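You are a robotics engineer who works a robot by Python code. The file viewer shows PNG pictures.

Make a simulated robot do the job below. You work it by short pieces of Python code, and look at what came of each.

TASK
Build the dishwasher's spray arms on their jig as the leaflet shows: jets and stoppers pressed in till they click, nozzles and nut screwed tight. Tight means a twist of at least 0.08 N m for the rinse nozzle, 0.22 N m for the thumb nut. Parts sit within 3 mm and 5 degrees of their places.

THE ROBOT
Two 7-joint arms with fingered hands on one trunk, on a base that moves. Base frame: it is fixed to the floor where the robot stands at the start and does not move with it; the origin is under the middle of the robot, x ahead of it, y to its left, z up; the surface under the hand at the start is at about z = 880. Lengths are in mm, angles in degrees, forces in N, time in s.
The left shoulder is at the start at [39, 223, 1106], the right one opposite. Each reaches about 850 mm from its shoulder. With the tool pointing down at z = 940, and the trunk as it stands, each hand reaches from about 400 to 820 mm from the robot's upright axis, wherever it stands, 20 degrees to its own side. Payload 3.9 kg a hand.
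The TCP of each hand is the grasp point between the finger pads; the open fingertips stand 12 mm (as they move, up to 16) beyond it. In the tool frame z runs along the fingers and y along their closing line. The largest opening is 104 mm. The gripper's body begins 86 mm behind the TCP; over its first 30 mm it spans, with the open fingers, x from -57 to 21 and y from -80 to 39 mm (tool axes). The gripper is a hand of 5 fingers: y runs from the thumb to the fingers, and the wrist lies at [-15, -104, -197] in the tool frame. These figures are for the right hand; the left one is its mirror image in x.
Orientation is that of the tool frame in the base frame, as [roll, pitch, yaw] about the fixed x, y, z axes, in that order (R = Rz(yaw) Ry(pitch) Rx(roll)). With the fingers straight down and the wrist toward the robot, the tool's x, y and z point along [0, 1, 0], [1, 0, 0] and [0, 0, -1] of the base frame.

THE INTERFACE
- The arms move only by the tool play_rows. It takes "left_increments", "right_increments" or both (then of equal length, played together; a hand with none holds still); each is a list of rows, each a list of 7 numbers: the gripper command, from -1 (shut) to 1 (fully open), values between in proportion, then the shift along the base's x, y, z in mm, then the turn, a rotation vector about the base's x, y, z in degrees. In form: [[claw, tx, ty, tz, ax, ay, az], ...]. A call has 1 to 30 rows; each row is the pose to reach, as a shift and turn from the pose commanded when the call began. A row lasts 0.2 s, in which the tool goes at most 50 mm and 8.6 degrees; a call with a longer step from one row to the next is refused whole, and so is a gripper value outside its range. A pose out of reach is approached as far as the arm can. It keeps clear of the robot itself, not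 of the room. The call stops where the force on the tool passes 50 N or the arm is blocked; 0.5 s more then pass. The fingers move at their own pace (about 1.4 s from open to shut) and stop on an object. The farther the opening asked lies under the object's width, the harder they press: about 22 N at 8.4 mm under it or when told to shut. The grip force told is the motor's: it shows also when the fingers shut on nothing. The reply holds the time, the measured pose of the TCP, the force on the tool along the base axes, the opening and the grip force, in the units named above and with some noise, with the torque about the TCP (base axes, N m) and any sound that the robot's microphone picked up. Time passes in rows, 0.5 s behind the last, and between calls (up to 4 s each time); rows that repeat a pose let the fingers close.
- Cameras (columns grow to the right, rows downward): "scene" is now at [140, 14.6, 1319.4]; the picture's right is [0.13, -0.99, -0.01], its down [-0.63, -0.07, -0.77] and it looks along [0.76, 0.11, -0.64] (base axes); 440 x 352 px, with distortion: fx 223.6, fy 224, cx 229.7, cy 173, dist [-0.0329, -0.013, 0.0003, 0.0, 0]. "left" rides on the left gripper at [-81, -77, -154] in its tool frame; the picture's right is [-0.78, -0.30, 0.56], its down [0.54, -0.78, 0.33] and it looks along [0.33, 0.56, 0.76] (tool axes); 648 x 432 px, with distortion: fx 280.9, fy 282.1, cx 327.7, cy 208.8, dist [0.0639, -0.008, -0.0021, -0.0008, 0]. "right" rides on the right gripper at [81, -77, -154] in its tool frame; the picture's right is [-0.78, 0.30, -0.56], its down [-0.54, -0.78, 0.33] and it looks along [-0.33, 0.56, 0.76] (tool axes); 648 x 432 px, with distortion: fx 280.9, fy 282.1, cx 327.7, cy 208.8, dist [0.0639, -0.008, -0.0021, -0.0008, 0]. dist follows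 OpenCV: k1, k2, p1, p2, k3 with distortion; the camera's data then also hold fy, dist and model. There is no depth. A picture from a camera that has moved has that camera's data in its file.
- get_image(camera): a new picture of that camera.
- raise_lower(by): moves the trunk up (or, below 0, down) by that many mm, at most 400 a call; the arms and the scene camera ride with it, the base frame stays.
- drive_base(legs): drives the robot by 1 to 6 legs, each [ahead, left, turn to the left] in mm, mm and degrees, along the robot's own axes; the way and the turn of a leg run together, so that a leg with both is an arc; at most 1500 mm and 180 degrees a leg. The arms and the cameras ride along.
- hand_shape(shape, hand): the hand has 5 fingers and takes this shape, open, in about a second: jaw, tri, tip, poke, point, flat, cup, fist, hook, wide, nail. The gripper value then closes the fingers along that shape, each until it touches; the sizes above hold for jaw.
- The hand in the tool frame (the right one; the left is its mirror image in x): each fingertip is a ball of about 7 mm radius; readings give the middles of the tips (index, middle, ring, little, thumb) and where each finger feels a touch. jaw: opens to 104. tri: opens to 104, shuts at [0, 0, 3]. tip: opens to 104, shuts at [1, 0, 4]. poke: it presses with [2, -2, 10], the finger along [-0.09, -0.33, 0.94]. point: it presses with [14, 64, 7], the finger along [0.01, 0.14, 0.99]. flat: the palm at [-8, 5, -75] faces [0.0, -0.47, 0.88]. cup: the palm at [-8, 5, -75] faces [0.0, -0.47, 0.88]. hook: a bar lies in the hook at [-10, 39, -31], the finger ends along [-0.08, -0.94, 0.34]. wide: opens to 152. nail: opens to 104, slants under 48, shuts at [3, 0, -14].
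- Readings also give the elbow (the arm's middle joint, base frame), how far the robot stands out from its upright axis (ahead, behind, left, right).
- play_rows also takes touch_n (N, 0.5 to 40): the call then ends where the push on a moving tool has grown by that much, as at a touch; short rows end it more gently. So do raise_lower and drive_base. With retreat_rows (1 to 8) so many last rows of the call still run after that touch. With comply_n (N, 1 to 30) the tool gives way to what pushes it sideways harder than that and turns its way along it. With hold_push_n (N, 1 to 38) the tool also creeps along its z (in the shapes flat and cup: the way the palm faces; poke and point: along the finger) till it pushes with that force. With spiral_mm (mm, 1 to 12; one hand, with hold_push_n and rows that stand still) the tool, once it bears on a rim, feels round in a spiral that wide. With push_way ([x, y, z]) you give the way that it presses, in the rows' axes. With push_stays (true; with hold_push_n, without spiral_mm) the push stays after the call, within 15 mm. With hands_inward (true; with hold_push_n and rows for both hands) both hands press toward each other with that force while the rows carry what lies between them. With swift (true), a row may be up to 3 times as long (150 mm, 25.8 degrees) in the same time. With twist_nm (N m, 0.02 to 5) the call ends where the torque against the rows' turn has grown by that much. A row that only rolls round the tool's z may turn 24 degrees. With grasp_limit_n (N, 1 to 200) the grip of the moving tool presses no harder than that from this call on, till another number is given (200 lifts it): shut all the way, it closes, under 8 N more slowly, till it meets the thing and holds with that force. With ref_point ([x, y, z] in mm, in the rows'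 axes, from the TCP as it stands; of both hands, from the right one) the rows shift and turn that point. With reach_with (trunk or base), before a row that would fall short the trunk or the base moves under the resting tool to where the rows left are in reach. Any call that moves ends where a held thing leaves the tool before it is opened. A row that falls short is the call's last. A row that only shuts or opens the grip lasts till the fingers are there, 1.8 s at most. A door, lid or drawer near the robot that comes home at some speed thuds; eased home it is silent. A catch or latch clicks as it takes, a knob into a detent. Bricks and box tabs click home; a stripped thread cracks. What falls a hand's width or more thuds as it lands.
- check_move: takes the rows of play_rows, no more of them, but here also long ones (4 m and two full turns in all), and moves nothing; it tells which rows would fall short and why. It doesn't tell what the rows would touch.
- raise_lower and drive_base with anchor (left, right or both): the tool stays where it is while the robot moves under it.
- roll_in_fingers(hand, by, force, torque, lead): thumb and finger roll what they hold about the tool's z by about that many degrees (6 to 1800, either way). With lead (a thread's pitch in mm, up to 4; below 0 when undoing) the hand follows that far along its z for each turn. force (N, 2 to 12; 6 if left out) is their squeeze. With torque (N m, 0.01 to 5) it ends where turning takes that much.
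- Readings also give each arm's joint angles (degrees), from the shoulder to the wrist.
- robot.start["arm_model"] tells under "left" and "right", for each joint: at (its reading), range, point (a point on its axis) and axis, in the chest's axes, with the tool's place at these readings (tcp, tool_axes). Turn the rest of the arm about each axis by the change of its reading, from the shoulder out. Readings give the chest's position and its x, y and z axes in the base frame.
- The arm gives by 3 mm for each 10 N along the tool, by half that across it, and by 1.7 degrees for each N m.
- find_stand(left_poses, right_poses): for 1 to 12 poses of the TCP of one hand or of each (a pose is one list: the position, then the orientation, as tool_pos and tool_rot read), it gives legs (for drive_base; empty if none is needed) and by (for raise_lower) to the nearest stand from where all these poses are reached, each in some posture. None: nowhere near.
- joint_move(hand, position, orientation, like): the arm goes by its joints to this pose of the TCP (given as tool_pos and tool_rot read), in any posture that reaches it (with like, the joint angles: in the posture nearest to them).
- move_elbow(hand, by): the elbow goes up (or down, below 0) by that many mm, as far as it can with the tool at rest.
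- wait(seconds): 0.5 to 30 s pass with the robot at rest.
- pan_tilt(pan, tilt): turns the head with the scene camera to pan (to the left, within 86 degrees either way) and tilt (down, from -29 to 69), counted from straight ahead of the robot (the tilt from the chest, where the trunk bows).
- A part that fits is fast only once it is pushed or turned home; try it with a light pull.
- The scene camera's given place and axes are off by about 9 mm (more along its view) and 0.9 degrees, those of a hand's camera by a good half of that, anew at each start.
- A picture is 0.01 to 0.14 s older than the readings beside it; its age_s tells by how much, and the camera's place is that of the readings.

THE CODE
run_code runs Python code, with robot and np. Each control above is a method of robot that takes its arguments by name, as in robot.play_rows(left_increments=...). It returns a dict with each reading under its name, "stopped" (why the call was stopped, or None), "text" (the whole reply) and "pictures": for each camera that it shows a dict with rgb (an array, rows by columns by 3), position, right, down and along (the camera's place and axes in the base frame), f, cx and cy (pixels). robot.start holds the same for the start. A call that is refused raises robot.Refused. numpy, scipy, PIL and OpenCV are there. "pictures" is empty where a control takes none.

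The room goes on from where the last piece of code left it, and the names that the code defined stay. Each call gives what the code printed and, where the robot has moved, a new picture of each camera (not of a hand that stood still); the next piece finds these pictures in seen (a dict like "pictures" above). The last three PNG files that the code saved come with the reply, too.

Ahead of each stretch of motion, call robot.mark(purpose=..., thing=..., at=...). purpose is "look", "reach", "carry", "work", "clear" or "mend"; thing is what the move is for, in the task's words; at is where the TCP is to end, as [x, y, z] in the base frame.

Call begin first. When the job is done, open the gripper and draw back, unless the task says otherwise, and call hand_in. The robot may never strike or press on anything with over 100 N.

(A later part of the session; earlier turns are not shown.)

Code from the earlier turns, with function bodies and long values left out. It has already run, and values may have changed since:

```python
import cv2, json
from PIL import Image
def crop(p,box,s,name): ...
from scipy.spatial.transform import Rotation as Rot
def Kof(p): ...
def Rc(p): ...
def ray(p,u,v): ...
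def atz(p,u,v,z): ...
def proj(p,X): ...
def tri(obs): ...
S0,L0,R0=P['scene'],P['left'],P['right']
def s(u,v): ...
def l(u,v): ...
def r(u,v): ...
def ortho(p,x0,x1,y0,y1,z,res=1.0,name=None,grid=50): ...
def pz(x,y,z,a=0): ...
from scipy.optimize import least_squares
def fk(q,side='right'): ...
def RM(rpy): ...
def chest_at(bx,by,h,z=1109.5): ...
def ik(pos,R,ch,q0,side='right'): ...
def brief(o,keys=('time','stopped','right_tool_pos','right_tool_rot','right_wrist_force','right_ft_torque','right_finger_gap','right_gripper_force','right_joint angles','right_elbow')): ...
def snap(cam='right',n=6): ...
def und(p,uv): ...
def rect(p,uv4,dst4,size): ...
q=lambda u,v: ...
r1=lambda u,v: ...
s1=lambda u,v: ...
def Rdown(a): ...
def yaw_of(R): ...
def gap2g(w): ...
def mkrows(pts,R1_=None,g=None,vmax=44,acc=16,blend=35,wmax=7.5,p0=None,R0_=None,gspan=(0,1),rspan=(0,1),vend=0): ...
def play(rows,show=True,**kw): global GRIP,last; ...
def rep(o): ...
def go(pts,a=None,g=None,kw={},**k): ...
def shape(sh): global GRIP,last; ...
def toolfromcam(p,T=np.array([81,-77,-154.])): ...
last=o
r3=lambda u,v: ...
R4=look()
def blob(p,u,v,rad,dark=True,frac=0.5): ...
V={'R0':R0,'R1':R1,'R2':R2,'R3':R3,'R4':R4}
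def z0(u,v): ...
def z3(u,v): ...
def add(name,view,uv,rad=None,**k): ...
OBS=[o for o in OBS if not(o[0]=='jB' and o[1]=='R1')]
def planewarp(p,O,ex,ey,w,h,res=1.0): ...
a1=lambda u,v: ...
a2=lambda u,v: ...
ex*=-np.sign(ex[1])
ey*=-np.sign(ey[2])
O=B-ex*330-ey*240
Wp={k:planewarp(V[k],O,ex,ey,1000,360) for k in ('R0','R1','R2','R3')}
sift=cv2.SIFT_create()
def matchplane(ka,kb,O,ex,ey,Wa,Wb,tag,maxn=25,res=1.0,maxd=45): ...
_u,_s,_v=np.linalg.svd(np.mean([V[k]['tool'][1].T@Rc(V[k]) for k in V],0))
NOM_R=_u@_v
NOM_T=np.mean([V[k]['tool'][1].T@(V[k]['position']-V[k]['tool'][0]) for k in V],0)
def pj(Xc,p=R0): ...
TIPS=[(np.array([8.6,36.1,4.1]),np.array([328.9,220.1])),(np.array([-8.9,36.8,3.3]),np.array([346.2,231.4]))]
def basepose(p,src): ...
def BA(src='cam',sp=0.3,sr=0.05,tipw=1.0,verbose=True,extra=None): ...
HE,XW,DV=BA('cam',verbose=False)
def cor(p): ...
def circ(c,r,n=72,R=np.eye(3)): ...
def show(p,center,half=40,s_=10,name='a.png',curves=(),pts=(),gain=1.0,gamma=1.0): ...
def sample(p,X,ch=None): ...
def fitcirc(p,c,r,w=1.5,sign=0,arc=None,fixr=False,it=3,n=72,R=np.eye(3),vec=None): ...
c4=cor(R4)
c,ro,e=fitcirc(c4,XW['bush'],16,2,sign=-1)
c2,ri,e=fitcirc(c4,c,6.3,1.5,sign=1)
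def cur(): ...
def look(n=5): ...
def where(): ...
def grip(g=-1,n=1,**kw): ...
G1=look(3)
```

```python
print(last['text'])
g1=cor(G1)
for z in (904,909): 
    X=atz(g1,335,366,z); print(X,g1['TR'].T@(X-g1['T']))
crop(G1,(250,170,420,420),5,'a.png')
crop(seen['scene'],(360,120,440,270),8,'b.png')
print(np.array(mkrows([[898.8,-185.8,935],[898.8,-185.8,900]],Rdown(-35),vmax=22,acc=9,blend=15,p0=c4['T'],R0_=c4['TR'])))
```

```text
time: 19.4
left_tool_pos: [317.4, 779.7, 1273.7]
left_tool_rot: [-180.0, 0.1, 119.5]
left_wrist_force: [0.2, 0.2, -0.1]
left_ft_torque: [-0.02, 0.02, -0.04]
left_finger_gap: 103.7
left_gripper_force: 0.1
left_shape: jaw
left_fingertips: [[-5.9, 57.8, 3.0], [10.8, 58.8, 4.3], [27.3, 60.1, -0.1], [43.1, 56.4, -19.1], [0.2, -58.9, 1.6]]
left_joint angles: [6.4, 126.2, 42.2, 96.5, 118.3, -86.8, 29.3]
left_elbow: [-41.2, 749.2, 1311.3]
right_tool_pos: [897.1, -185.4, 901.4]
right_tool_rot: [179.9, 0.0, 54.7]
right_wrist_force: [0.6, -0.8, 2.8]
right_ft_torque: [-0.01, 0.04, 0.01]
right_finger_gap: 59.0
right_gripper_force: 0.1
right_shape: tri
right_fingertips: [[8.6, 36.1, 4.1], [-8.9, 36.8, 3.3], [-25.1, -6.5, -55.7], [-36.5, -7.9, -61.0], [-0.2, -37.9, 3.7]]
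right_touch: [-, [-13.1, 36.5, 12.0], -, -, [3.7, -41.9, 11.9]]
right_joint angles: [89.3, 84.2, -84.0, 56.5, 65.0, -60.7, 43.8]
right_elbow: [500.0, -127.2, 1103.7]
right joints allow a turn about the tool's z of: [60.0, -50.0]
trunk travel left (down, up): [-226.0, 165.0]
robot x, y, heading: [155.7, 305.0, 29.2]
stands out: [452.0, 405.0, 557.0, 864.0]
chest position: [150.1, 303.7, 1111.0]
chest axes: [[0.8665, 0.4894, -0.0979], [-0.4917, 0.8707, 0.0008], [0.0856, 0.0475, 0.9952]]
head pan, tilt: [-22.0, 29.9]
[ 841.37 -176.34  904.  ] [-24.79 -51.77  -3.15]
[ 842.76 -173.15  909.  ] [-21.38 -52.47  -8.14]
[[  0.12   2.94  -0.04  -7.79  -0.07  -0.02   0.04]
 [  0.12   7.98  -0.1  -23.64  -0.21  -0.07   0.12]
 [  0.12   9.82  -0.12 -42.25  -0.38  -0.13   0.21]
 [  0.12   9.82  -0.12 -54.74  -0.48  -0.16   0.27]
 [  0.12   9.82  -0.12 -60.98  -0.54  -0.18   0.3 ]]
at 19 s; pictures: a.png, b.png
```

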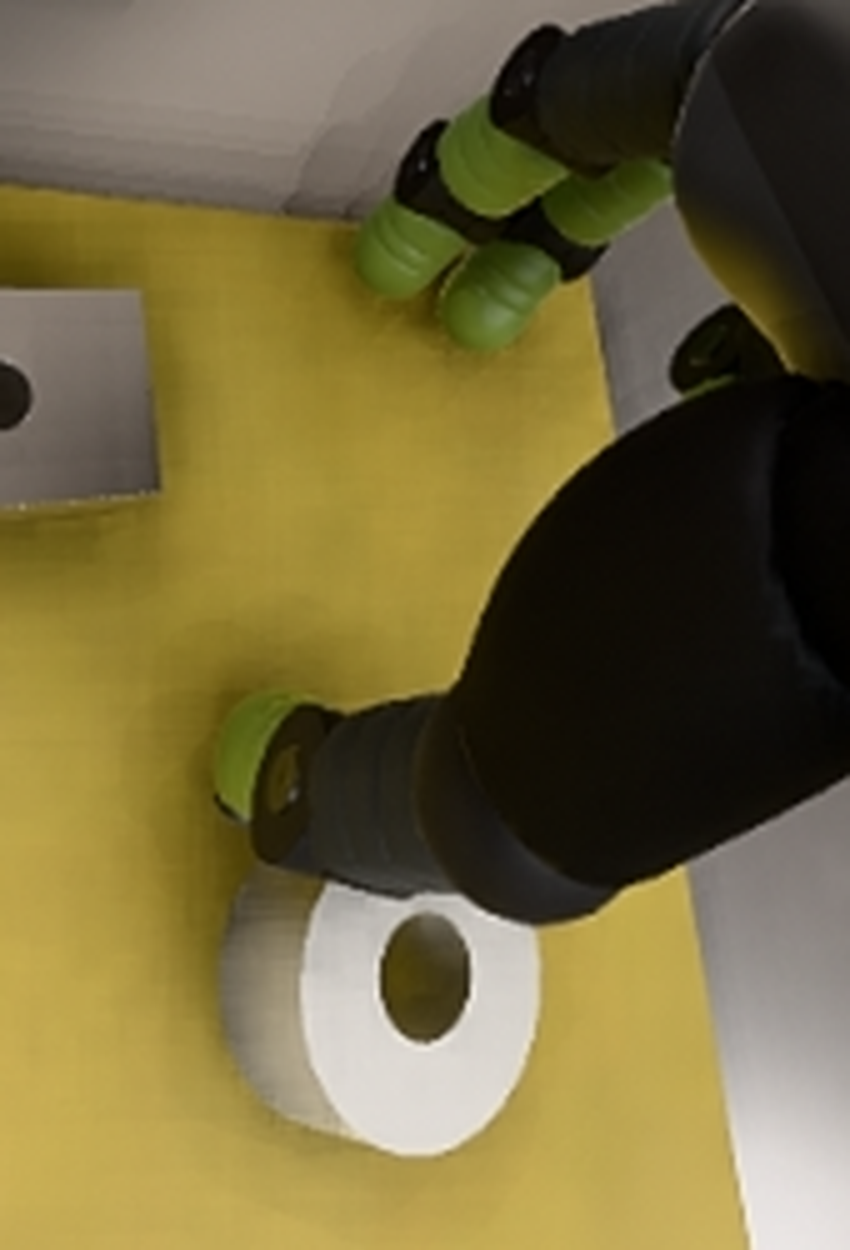

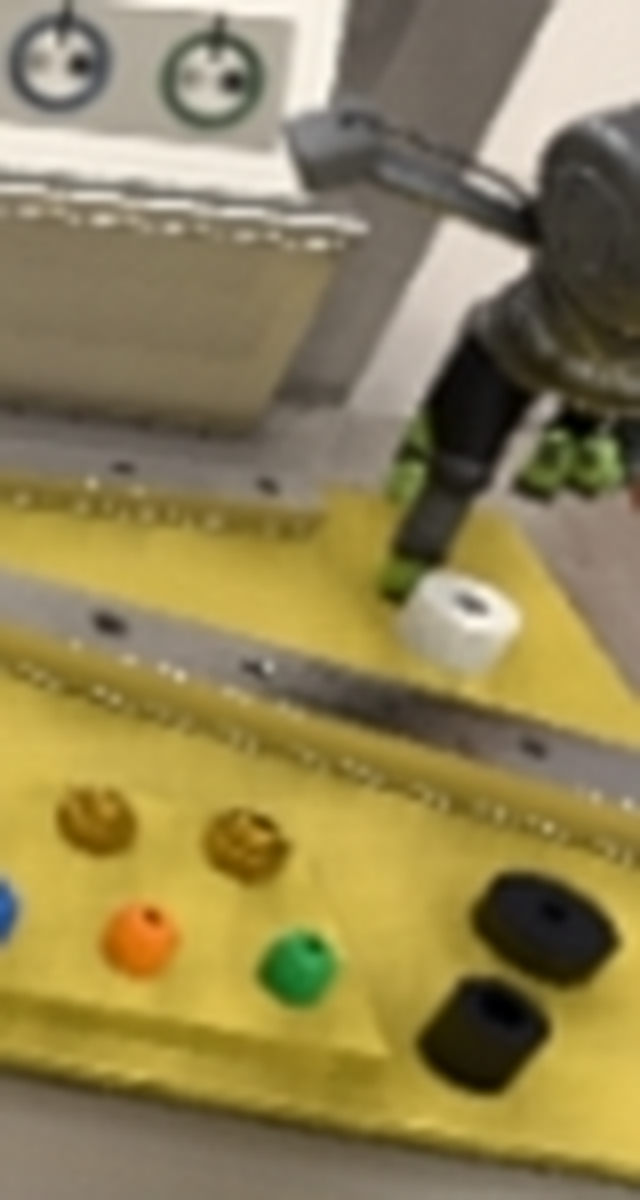

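```python
V['G1']=G1; add('S3','G1',(122.5,254.5),10); add('S4','G1',(249,249.3),7)
extra=lambda X:[(X['bush'][2]-909.2)/0.3]
for src in ('tool','cam'): HE,XW,DV=BA(src,extra=extra)
print({k:XW[k].round(1).tolist() for k in XW if not k.startswith('l')})
g1=cor(G1); X=atz(g1,335,365.5,909.2); c,ri,e=fitcirc(g1,X,6.4,1.5,sign=1); print(c,ri,e,g1['TR'].T@(c-g1['T']))
show(g1,c,45,10,'a.png',[circ(c,17),circ(c,ri),circ(c-[0,0,20],17)])
```

```text
tool cost 13.9 rms px 0.061 he [ 2.34 -5.51 -8.01  0.13 -0.44  0.37] sd [0.66 0.64 1.41 0.09 0.1  0.08]
   G1 [ 0.29 -0.22  0.1  -0.02 -0.02 -0.  ]
   R0 [-0.03  0.02  0.06 -0.02 -0.02  0.03]
   R1 [ 0.16 -0.01  0.   -0.01 -0.    0.03]
   R2 [-0.5   0.01  0.03  0.01  0.04 -0.05]
   R3 [ 0.44 -0.01 -0.08  0.02 -0.04 -0.01]
   R4 [-0.43  0.21 -0.09  0.02  0.04  0.  ]
  tips [-0.26  0.53  0.58 -0.28]
  worst [('H1', 'R2', [-0.3, 0.2]), ('jB', 'R1', [0.2, -0.2]), ('S3', 'R4', [-0.0, 0.2]), ('S3', 'R3', [-0.0, -0.2])]
cam cost 12.8 rms px 0.063 he [ 3.19 -5.9  -7.    0.01 -0.55  0.18] sd [0.68 0.64 1.52 0.09 0.1  0.08]
   G1 [ 0.1   0.13  0.01  0.01 -0.01  0.  ]
   R0 [ 0.09 -0.13 -0.1  -0.    0.02 -0.01]
   R1 [-0.05  0.05 -0.14  0.04  0.05 -0.01]
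   R2 [ 0.05 -0.14  0.14 -0.04 -0.03  0.  ]
   R3 [ 0.06  0.51  0.14  0.02 -0.04  0.02]
   R4 [-0.27 -0.35  0.04 -0.04  0.03 -0.01]
  tips [-0.85  0.49  0.07 -0.22]
  worst [('bush', 'R0', [-0.1, -0.4]), ('jG', 'R0', [0.3, 0.1]), ('S4', 'R0', [-0.1, -0.1]), ('lb0', 'R0', [0.2, -0.0])]
{'H0': [733.7, 193.8, 900.3], 'H1': [728.0, 149.1, 900.5], 'L0': [870.7, 145.6, 910.0], 'L1': [855.1, 103.5, 910.0], 'L2': [839.3, 62.3, 910.4], 'L3': [824.4, 20.8, 910.0], 'L4': [807.3, -24.0, 910.3], 'S0': [931.1, 106.7, 903.6], 'S1': [927.1, 48.7, 904.0], 'S3': [919.6, -75.0, 904.0], 'S4': [915.8, -132.8, 904.1], 'bush': [897.6, -183.6, 909.1], 'jB': [684.1, 200.0, 917.3], 'jG': [671.8, 110.0, 919.9], 'jO': [678.6, 155.2, 918.0], 'sp': [705.1, 486.8, 1005.4]}
[ 841.93 -173.05  909.2 ] 6.44 0.014 [-21.78 -53.21  -8.35]
at 19 s; pictures: a.png
```

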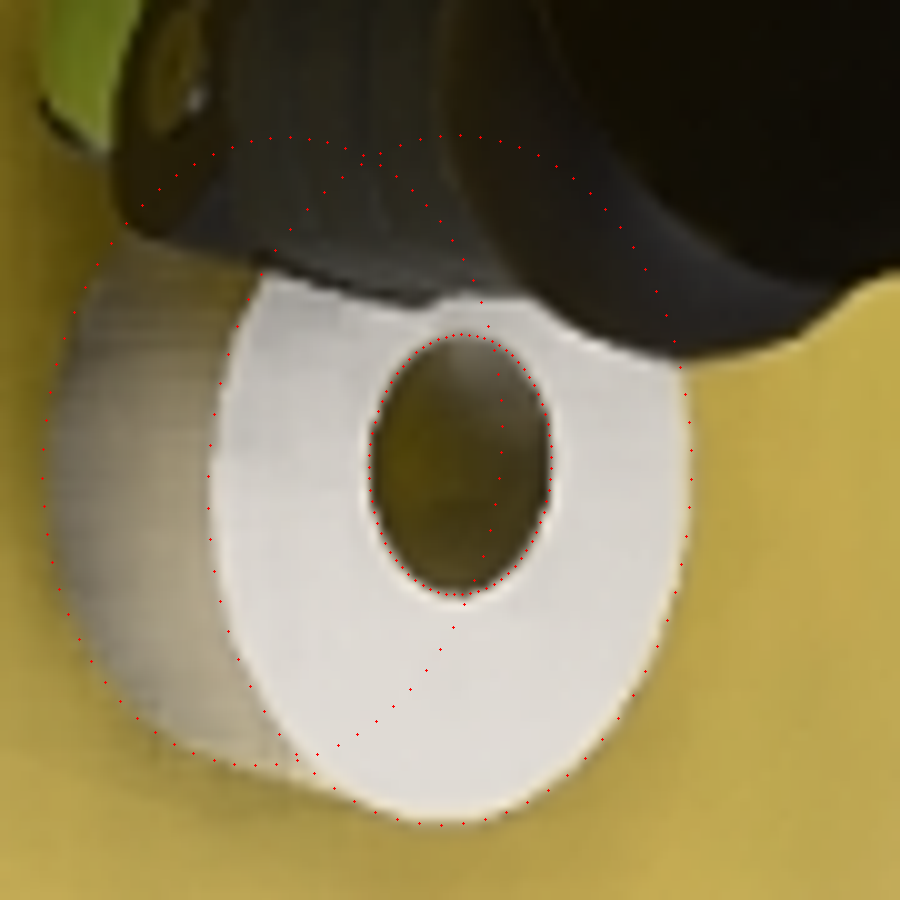

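```python
robot.mark(purpose='mend',thing='large white bush',at=[842,-173,928])
t,R=cur()
go([[t[0]+2,t[1]+1,940],[841.9,-173,940],[841.9,-173,928]],-35,vmax=20,acc=9,blend=12); where()
G2=look(3); g=cor(G2); c,ri,e=fitcirc(g,[841.9,-173,909.2],6.44,1.5,sign=1); print(c,ri,e,g['TR'].T@(c-g['T']))
```

```text
time: 21.3 | tool_pos: [838.6, -173.8, 926.9] | tool_rot: [179.6, 0.3, 55.2] | wrist_force: [-0.3, -0.2, -0.5] | ft_torque: [-0.02, 0.01, -0.01] | finger_gap: 59.6 | gripper_force: 0.1 | shape: tri | fingertips: [[8.6, 36.1, 4.1], [-9.2, 36.1, 4.2], [-25.1, -6.5, -55.7], [-36.5, -7.9, -61.0], [-0.2, -37.9, 3.7]] | joint angles: [90.1, 95.9, -82.0, 77.5, 61.6, -67.4, 51.0] | elbow: [445.3, -163.0, 1109.1] | right joints allow a turn about the tool's z of: [90.0, -80.0]
TCP(cam) [ 840.13 -173.71  926.65] [179.64   0.21  55.17]
[ 841.37 -173.2   909.2 ] 6.42 0.046 [ 1.19  0.61 17.45]
at 21 s; pictures: scene, right
```

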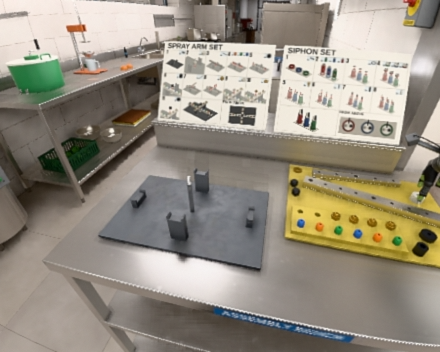

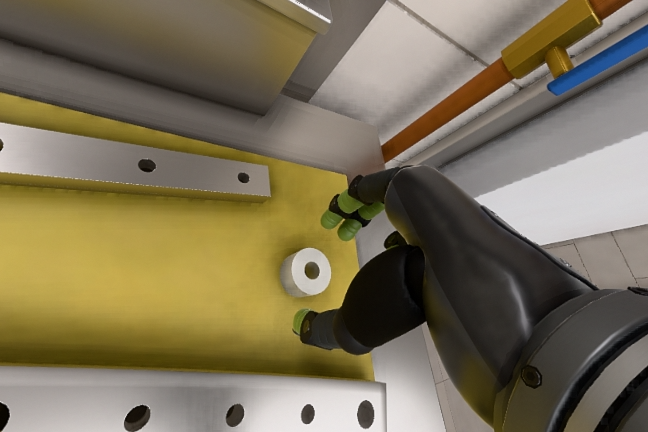

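```python
robot.mark(purpose='reach',thing='large white bush',at=[841.4,-173.2,905.5])
go([841.4,-173.2,905.8],-35,vmax=12,acc=6); where()
g=cor(look(2)); c,ri,e=fitcirc(g,[841.4,-173.2,909.2],6.44,1.5,sign=1); print(c,ri,e,g['TR'].T@(c-g['T']))
if abs(ri-6.44)<.2:
    grip(-1,grasp_limit_n=14); where()
    G3=look(3); g=cor(G3); c,ri,e=fitcirc(g,c,6.44,2.5,sign=1); print(c,ri,e,g['TR'].T@(c-g['T']))
    show(g,c,50,10,'a.png',[circ(c,17),circ(c,ri),circ(c-[0,0,20],17)])
```

```text
time: 22.5 | tool_pos: [842.2, -172.5, 904.9] | tool_rot: [-179.9, -0.1, 55.2] | wrist_force: [-0.1, 0.0, 0.6] | ft_torque: [-0.02, -0.03, 0.0] | finger_gap: 59.6 | gripper_force: 0.1 | shape: tri | fingertips: [[8.6, 36.1, 4.1], [-9.2, 36.1, 4.2], [-25.1, -6.5, -55.7], [-36.5, -7.9, -61.0], [-0.2, -37.9, 3.7]] | joint angles: [88.2, 95.4, -84.0, 76.6, 62.5, -64.0, 52.5] | elbow: [447.0, -157.8, 1110.1] | right joints allow a turn about the tool's z of: [90.0, -80.0]
TCP(cam) [ 842.07 -173.33  906.61] [-179.99   -0.1    55.26]
[ 840.92 -173.95  909.2 ] 6.49 0.075 [-1.17 -0.59 -2.59]
time: 24.3 | tool_pos: [842.2, -172.5, 905.2] | tool_rot: [-179.9, -0.1, 55.2] | wrist_force: [0.1, -0.3, 0.3] | mean force: [0.19, -0.08, 0.09] | ft_torque: [0.04, -0.01, -0.03] | finger_gap: 24.4 | gripper_force: 14.1 | shape: tri | fingertips: [[9.5, 19.3, 4.0], [-8.8, 19.2, 4.0], [-24.8, -7.3, -56.9], [-36.5, -8.2, -63.6], [-0.1, -22.2, 3.1]] | touch: [[8.1, 13.8, 4.3], [-5.8, 13.9, 4.5], -, -, [1.3, -17.4, 3.4]] | joint angles: [88.2, 95.4, -84.0, 76.6, 62.5, -64.0, 52.5] | elbow: [447.0, -157.8, 1110.1] | right joints allow a turn about the tool's z of: [90.0, -80.0]
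TCP(cam) [ 842.04 -173.23  906.92] [180.    -0.11  55.27]
[ 842.35 -174.54  909.2 ] 6.45 0.071 [-0.89  1.   -2.28]
at 24 s; pictures: scene, right, a.png
```

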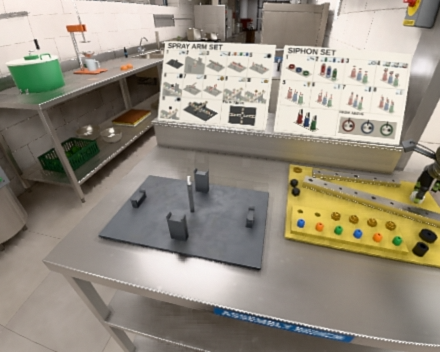

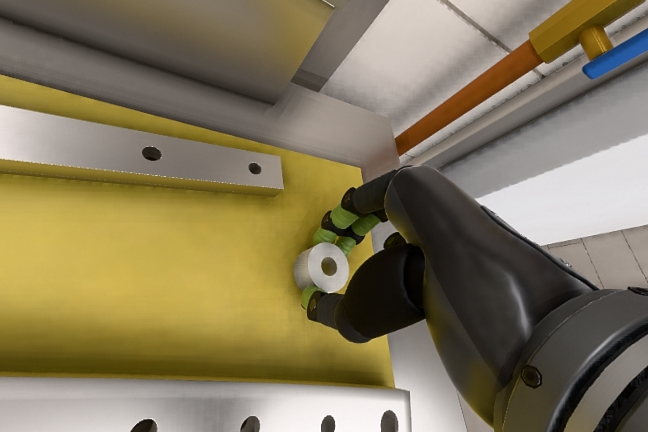

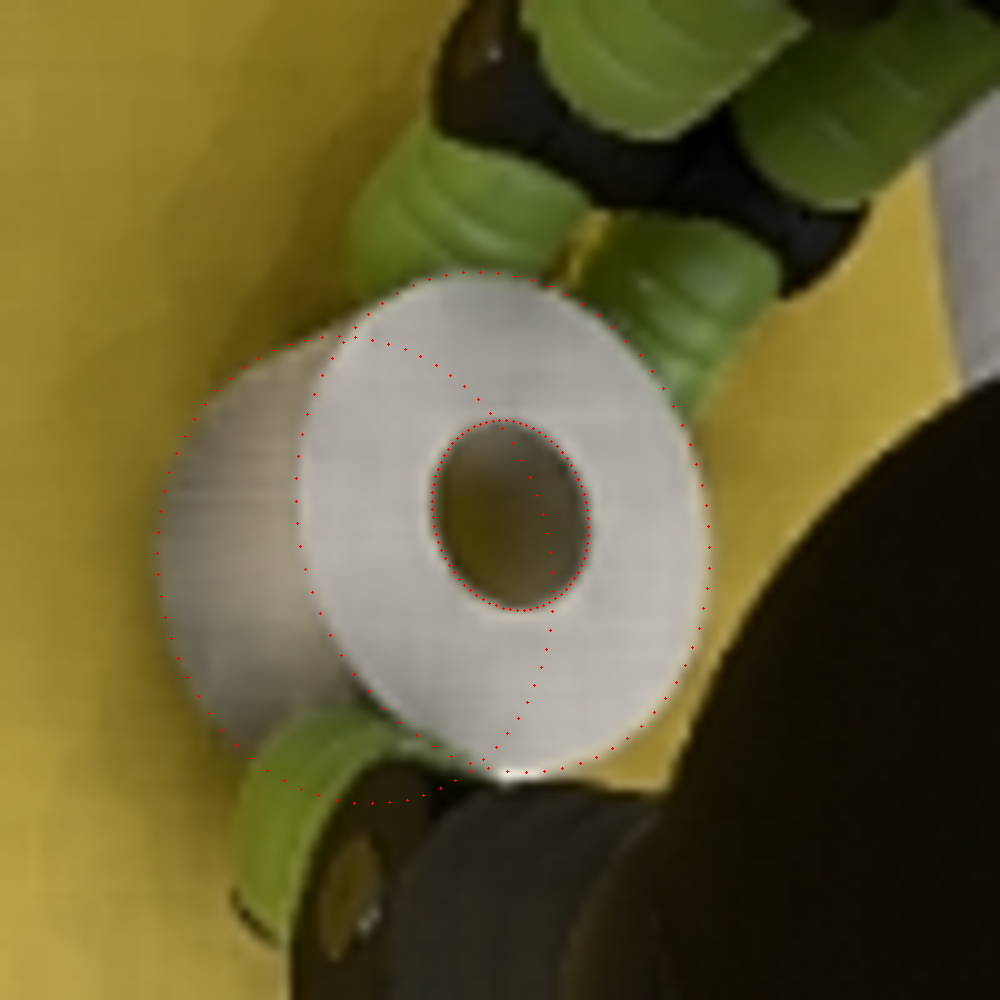

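```python
uv_b=proj(g,c)[0]; print(uv_b)
V['G2']=G2; V['G3']=G3
for k,a3,a4 in (('G2',(147,165.3),(244,178)),('G3',(151.5,153),(254.5,168))): add('S3',k,a3,8); add('S4',k,a4,5.5)
add('bush2','G1',proj(g1,[841.93,-173.05,909.2])[0]) ; add('bush2','G2',proj(cor(G2),[841.37,-173.2,909.2])[0])
TIPS=[(np.array([1.15,-1.0,-2.8]),uv_b)]*2
extra=lambda X:[(X['bush'][2]-909.2)/0.5,(X['bush2'][2]-909.2)/0.5]
for src in ('tool','cam'): HE,XW,DV=BA(src,sp=.5,sr=.08,extra=extra)
print({k:XW[k].round(1).tolist() for k in XW if not k.startswith('l')})
SP=XW['sp'].copy()
robot.mark(purpose='carry',thing='large white bush',at=[float(SP[0]),float(SP[1]),940])
t,R=cur(); tg=SP+[0,0,40]-Rdown(20)@np.array([17,-1,0])
go([[t[0],t[1],t[2]+60],[760,250,1060],tg],20,blend=[50,150],rspan=(.05,.95)); where()
B1=look()
show(cor(B1),(310,280),60,8,'a.png',pts=[SP]);
```

```text
[328.69 265.92]
tool cost 11.7 rms px 0.052 he [ 1.3  -5.   -9.33  0.22 -0.49  0.34] sd [0.62 0.6  1.38 0.11 0.11 0.11]
   G1 [ 0.02 -0.22  0.23 -0.02  0.   -0.01]
   G2 [ 0.51  0.17 -0.17  0.02 -0.04  0.02]
   G3 [-0.05 -0.23  0.37 -0.03 -0.01 -0.02]
   R0 [-0.   -0.13  0.   -0.05 -0.01  0.03]
   R1 [ 0.27 -0.03  0.01 -0.01 -0.    0.04]
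   R2 [-0.59  0.2  -0.01  0.04  0.04 -0.04]
   R3 [ 0.45  0.05 -0.05  0.03 -0.04 -0.02]
   R4 [-0.74  0.18 -0.17  0.02  0.07  0.01]
  tips [-0.16  0.14 -0.16  0.14]
  worst [('S4', 'G3', [0.3, 0.0]), ('jG', 'R0', [0.2, 0.1]), ('S3', 'R4', [0.0, 0.2]), ('S3', 'R0', [0.0, 0.2])]
cam cost 11.7 rms px 0.055 he [ 1.6  -5.16 -8.66  0.14 -0.56  0.14] sd [0.63 0.61 1.4  0.12 0.11 0.11]
   G1 [-0.13  0.13  0.36 -0.    0.01 -0.  ]
   G2 [ 0.06 -0.23 -0.18 -0.01 -0.   -0.  ]
   G3 [ 0.29  0.05 -0.04  0.01 -0.02  0.  ]
   R0 [ 0.27 -0.34 -0.23 -0.01  0.03 -0.02]
   R1 [-0.03  0.07 -0.19  0.06  0.04 -0.  ]
   R2 [ 0.11  0.01  0.13 -0.02 -0.03  0.02]
   R3 [-0.07  0.84  0.32  0.02 -0.04  0.03]
   R4 [-0.54 -0.38  0.16 -0.04  0.05 -0.01]
  tips [-0.44  0.19 -0.44  0.19]
  worst [('jG', 'R0', [0.3, 0.1]), ('bush', 'R0', [-0.1, -0.3]), ('S4', 'G3', [-0.1, 0.0]), ('bush2', 'G2', [-0.1, -0.1])]
{'H0': [732.2, 195.7, 900.9], 'H1': [726.6, 151.1, 901.1], 'L0': [869.3, 147.9, 910.6], 'L1': [853.8, 105.8, 910.6], 'L2': [838.1, 64.5, 911.0], 'L3': [823.2, 23.0, 910.4], 'L4': [806.3, -21.9, 910.7], 'S0': [929.8, 109.1, 904.3], 'S1': [926.0, 51.1, 904.5], 'S3': [918.8, -72.8, 904.3], 'S4': [915.0, -130.6, 904.7], 'bush': [897.0, -181.6, 909.0], 'bush2': [841.2, -171.3, 909.1], 'jB': [682.6, 201.8, 918.0], 'jG': [670.4, 111.9, 920.2], 'jO': [677.2, 157.2, 918.3], 'sp': [703.0, 488.0, 1006.0]}
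time: 29.2 | tool_pos: [708.8, 473.5, 1045.8] | tool_rot: [-179.8, 0.3, 109.8] | wrist_force: [0.5, -0.3, -0.3] | ft_torque: [0.0, -0.02, -0.01] | finger_gap: 23.3 | gripper_force: 13.8 | shape: tri | fingertips: [[8.5, 17.7, 3.8], [-9.9, 16.8, 4.0], [-24.6, -4.6, -65.7], [-36.5, -5.6, -71.1], [-0.1, -22.2, 3.1]] | touch: [[8.6, 13.3, 3.8], [-7.3, 12.9, 4.1], -, -, [1.0, -16.9, 3.1]] | joint angles: [103.3, 31.9, -76.5, 94.8, 63.1, -94.8, 67.8] | elbow: [620.0, 135.0, 1149.2] | right joints allow a turn about the tool's z of: [100.0, -130.0]
TCP(cam) [ 709.78  472.97 1044.54] [-179.69    0.13  109.75]
at 29 s; pictures: scene, right, left, a.png
```

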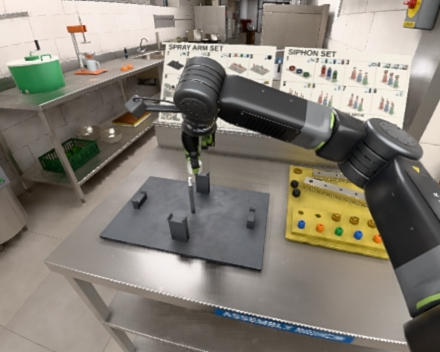

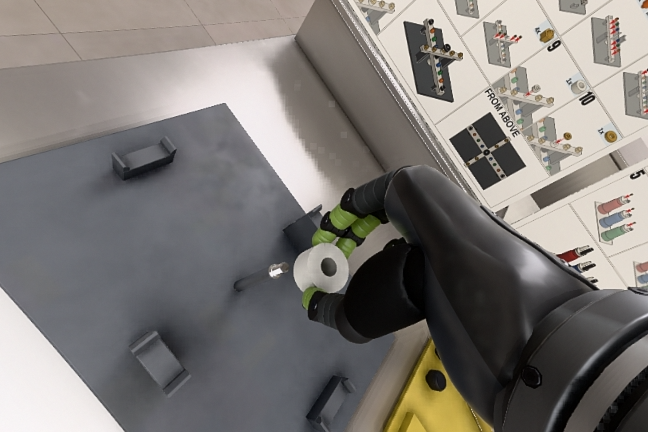

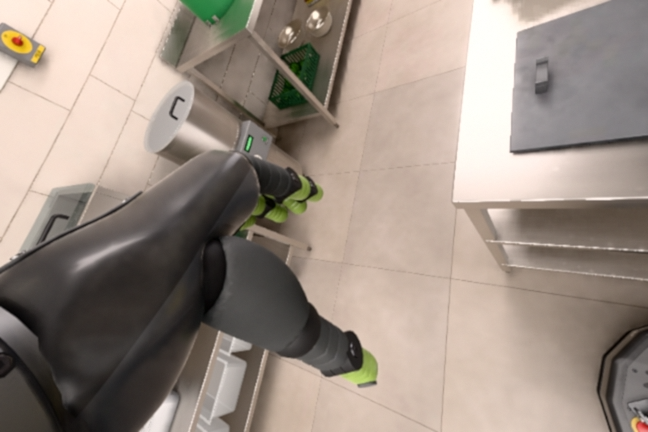

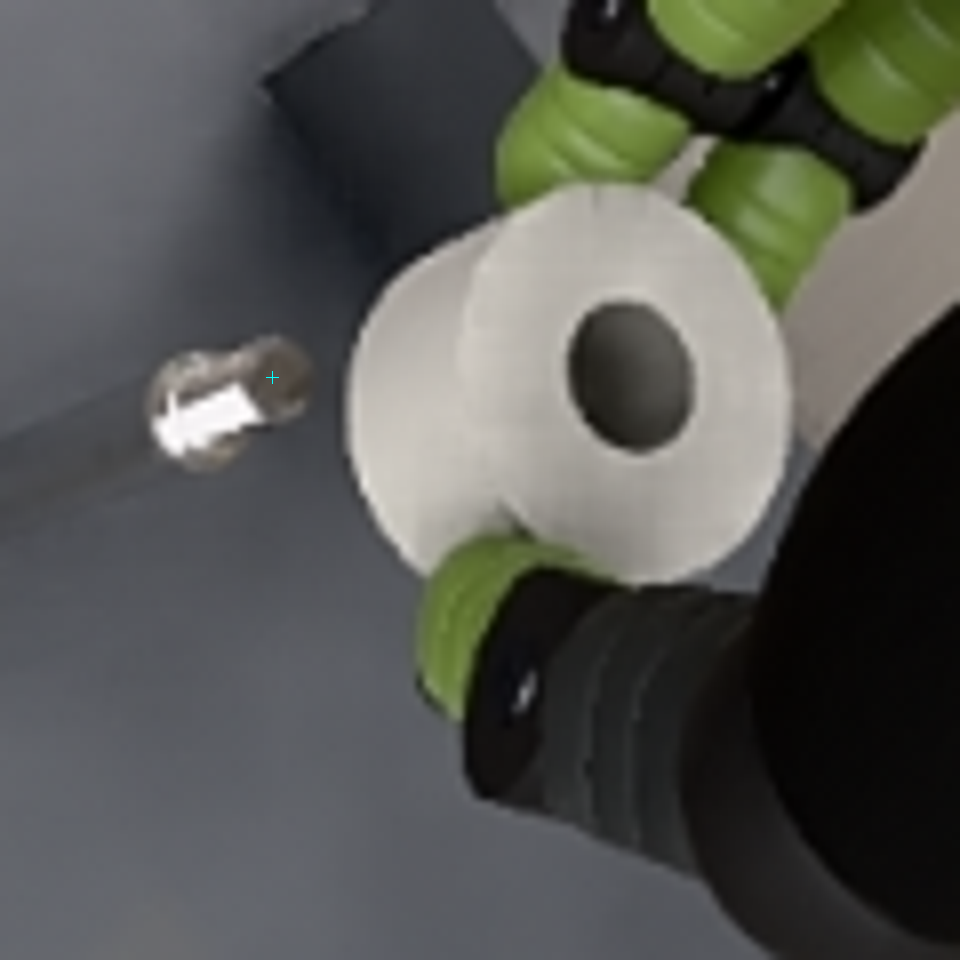

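```python
b1=cor(B1)
def intool(p,X): return p['TR'].T@(np.array(X)-p['T'])
def fromtool(p,x): return p['TR']@np.array(x,float)+p['T']
ct,ri,e=fitcirc(b1,fromtool(b1,[1,-1,-2.8]),6.44,1.5,sign=1); print(intool(b1,ct),ri,e)
cb,rb,e=fitcirc(b1,ct-[0,0,20],17,1.5,sign=-1,arc=(100,190),fixr=True); print(intool(b1,cb),rb,e)
print(atz(b1,250+274/8-.44,220+379/8-.44,SP[2]),SP)
crop(B1,(95,120,195,195),10,'a.png'); crop(B1,(115,320,375,432),5,'b.png')
show(b1,(310,260),60,8,'c.png',[circ(ct,17),circ(ct,ri),circ(cb,17)]);
```

```text
[ 0.84 -1.13 -2.8 ] 6.49 0.092
[ 0.85 -1.34 17.2 ] 17.0 0.048
[ 702.92  487.75 1005.98] [ 702.97  488.02 1005.98]
at 29 s; pictures: a.png, b.png, c.png
```

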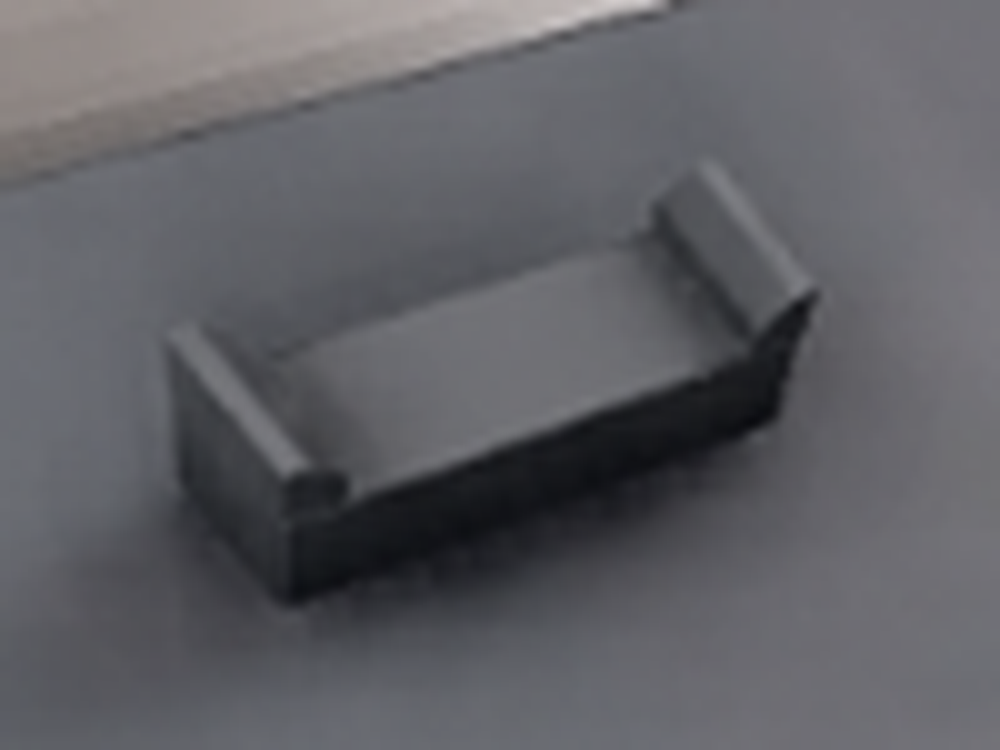

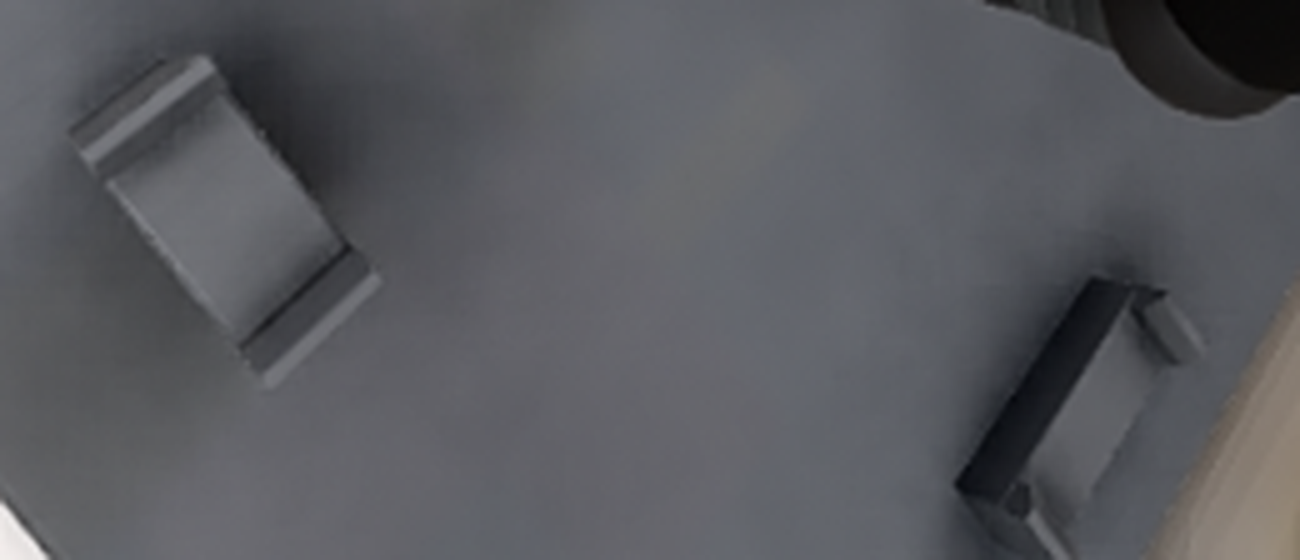

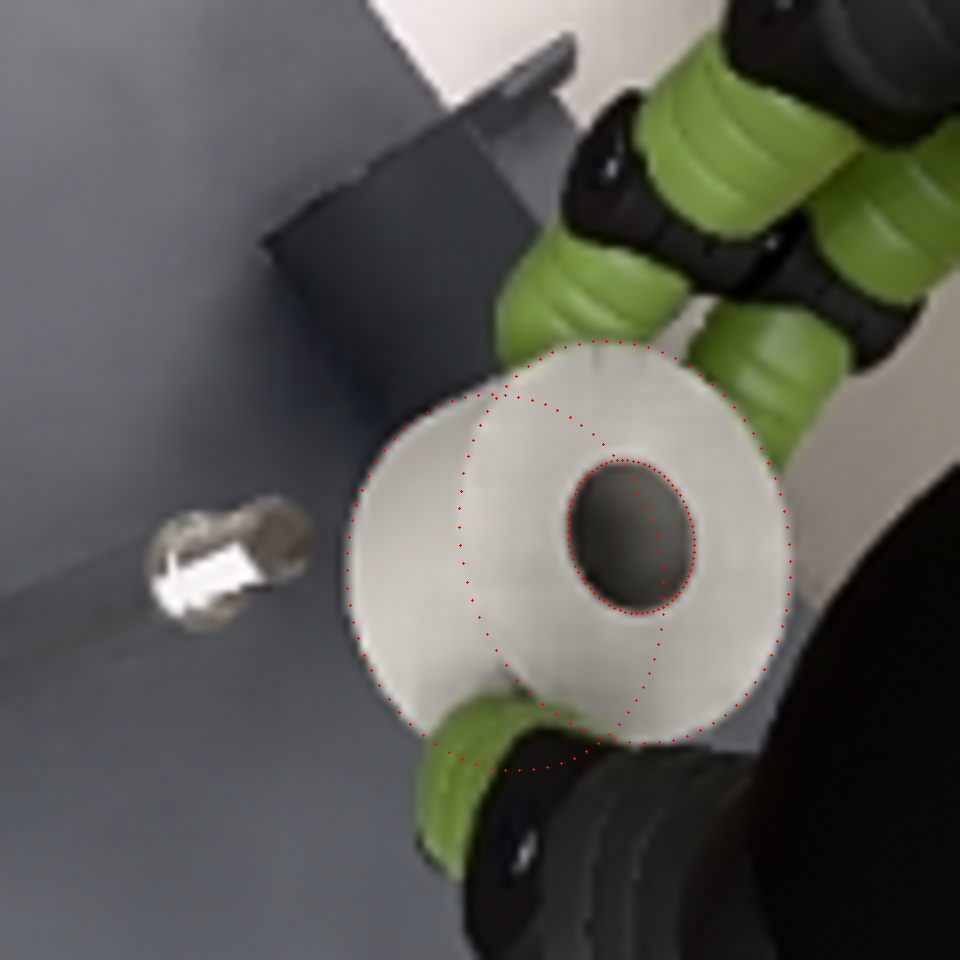

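```python
SP=np.array([702.95,487.8,1006.0]); off=np.array([0.85,-1.25,0])
xy=SP-Rdown(20)@off
go([[xy[0],xy[1],1034],[xy[0],xy[1],1026]],20,vmax=10,acc=5,blend=6); t,R=where()
print('bush axis',t+R@[0.85,-1.25,17.2])
ax=t+R@[0.85,-1.25,17.2]; dxy=SP[:2]-ax[:2]
rows=[[-1,dxy[0]*.7,dxy[1]*.7,-5.0*k,0,0,0] for k in range(1,9)]
play(rows,touch_n=6); t,R=where()
B2=look(3); b=cor(B2); show(b,(320,265),50,9,'a.png',pts=[SP]);
```

```text
time: 30.4 | tool_pos: [703.3, 487.7, 1026.5] | tool_rot: [179.9, 0.0, 110.2] | wrist_force: [0.3, 0.2, 0.1] | ft_torque: [0.01, -0.03, 0.03] | finger_gap: 23.3 | gripper_force: 14.4 | shape: tri | fingertips: [[8.5, 17.7, 3.8], [-9.9, 16.8, 4.0], [-24.6, -4.6, -65.7], [-36.5, -5.6, -71.1], [-0.1, -22.2, 3.1]] | touch: [[7.9, 13.0, 3.5], [-6.6, 13.4, 4.5], -, -, [1.2, -16.6, 2.9]] | joint angles: [101.4, 30.1, -77.3, 95.1, 60.8, -93.5, 69.6] | elbow: [617.9, 147.3, 1146.1] | right joints allow a turn about the tool's z of: [100.0, -140.0]
TCP(cam) [ 703.34  489.2  1024.8 ] [179.93  -0.11 110.24]
bush axis [ 701.88  489.61 1007.6 ]
time: 32.4 | tool_pos: [705.2, 486.7, 987.3] | tool_rot: [179.9, 0.0, 110.2] | wrist_force: [1.0, 0.3, 0.4] | ft_torque: [-0.06, -0.03, 0.0] | finger_gap: 23.3 | gripper_force: 13.7 | shape: tri | fingertips: [[8.5, 17.7, 3.8], [-9.0, 16.6, 4.4], [-24.6, -4.6, -65.7], [-36.5, -5.6, -71.1], [-0.1, -22.2, 3.1]] | touch: [[7.9, 14.1, 4.4], [-6.1, 12.2, 4.7], -, -, [0.3, -16.4, 3.2]] | joint angles: [97.2, 31.3, -78.8, 97.4, 57.3, -91.0, 71.7] | elbow: [623.5, 140.0, 1123.6] | right joints allow a turn about the tool's z of: [110.0, -140.0]
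TCP(cam) [704.79 487.05 986.72] [179.87  -0.08 110.23]
at 32 s; pictures: scene, right, a.png
```

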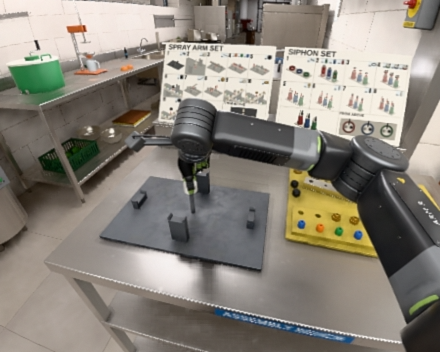

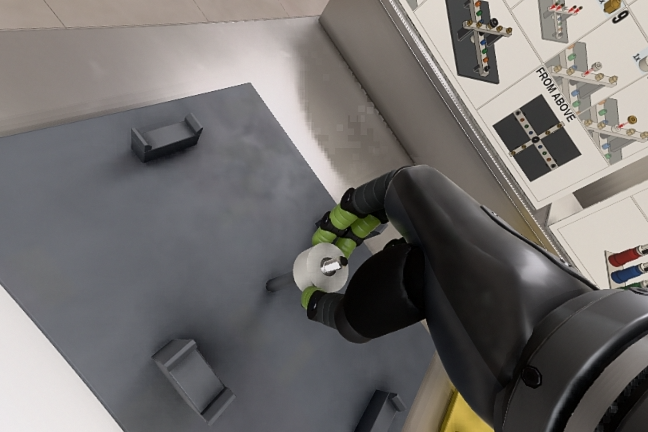

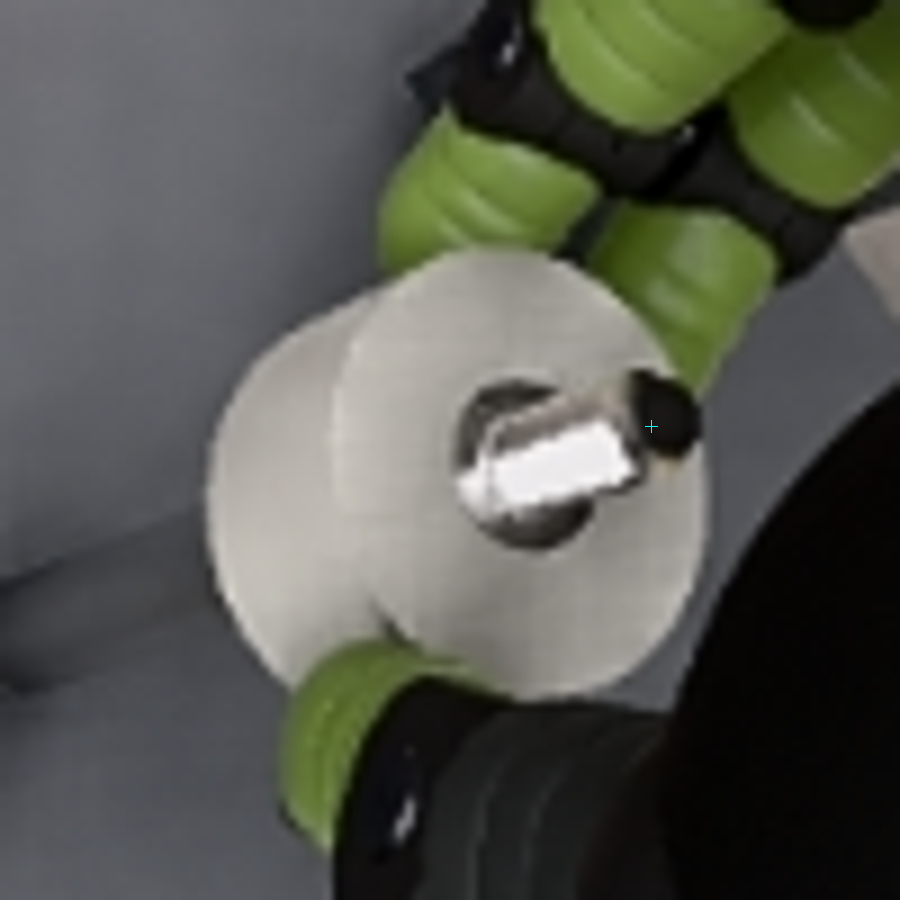

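```python
rows=[[-1,-0.4,0.3,-5.3*k,0,0,0] for k in range(1,11)]
play(rows,touch_n=4); t,R=where()
B3=look(3)
```

```text
time: 35.4 | tool_pos: [704.6, 485.5, 934.9] | tool_rot: [179.9, 0.0, 110.2] | wrist_force: [0.9, -0.4, 0.9] | ft_torque: [0.01, -0.01, 0.0] | finger_gap: 23.5 | gripper_force: 14.1 | shape: tri | fingertips: [[8.5, 17.7, 3.8], [-9.0, 16.6, 4.4], [-24.6, -4.6, -65.7], [-36.5, -5.6, -71.1], [0.7, -22.5, 3.3]] | touch: [[8.1, 14.3, 4.0], [-6.1, 12.7, 4.3], -, -, [2.2, -17.2, 3.4]] | joint angles: [93.8, 32.3, -82.5, 99.2, 53.5, -86.9, 74.9] | elbow: [622.6, 135.4, 1096.5] | right joints allow a turn about the tool's z of: [120.0, -150.0]
TCP(cam) [705.37 486.3  933.58] [179.95   0.11 110.23]
at 35 s; pictures: scene, right
```

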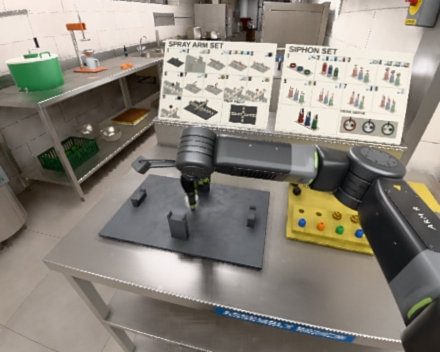

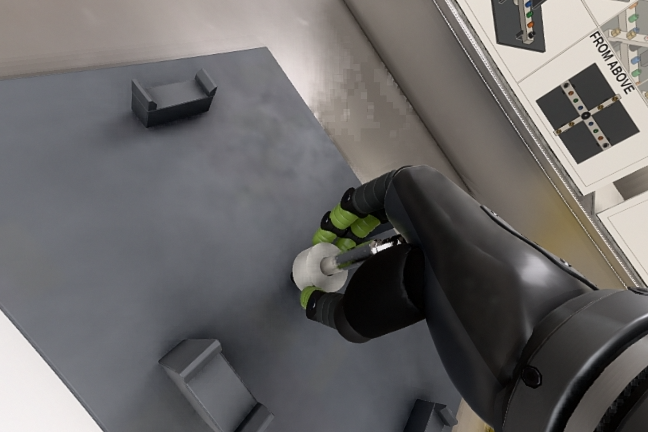

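```python
robot.mark(purpose='clear',thing='large white bush',at=[705,486,1040])
grip(gap2g(50))
B4=look(3); crop(B4,(110,50,240,150),8,'a.png'); crop(B4,(140,200,480,432),4,'b.png')
```

```text
time: 37.2 | tool_pos: [704.2, 485.7, 935.0] | tool_rot: [179.9, 0.0, 110.2] | wrist_force: [-0.3, -0.1, -0.3] | mean force: [0.47, -0.2, -0.17] | ft_torque: [0.0, -0.02, 0.01] | finger_gap: 49.2 | gripper_force: 0.1 | shape: tri | fingertips: [[8.5, 32.6, 4.4], [-9.2, 31.5, 4.5], [-24.5, -8.4, -55.9], [-37.4, -9.0, -63.1], [0.0, -33.9, 2.5]] | joint angles: [93.8, 32.3, -82.4, 99.2, 53.5, -86.9, 74.9] | elbow: [622.6, 135.4, 1096.5] | right joints allow a turn about the tool's z of: [120.0, -150.0]
at 37 s; pictures: scene, right, a.png, b.png
```

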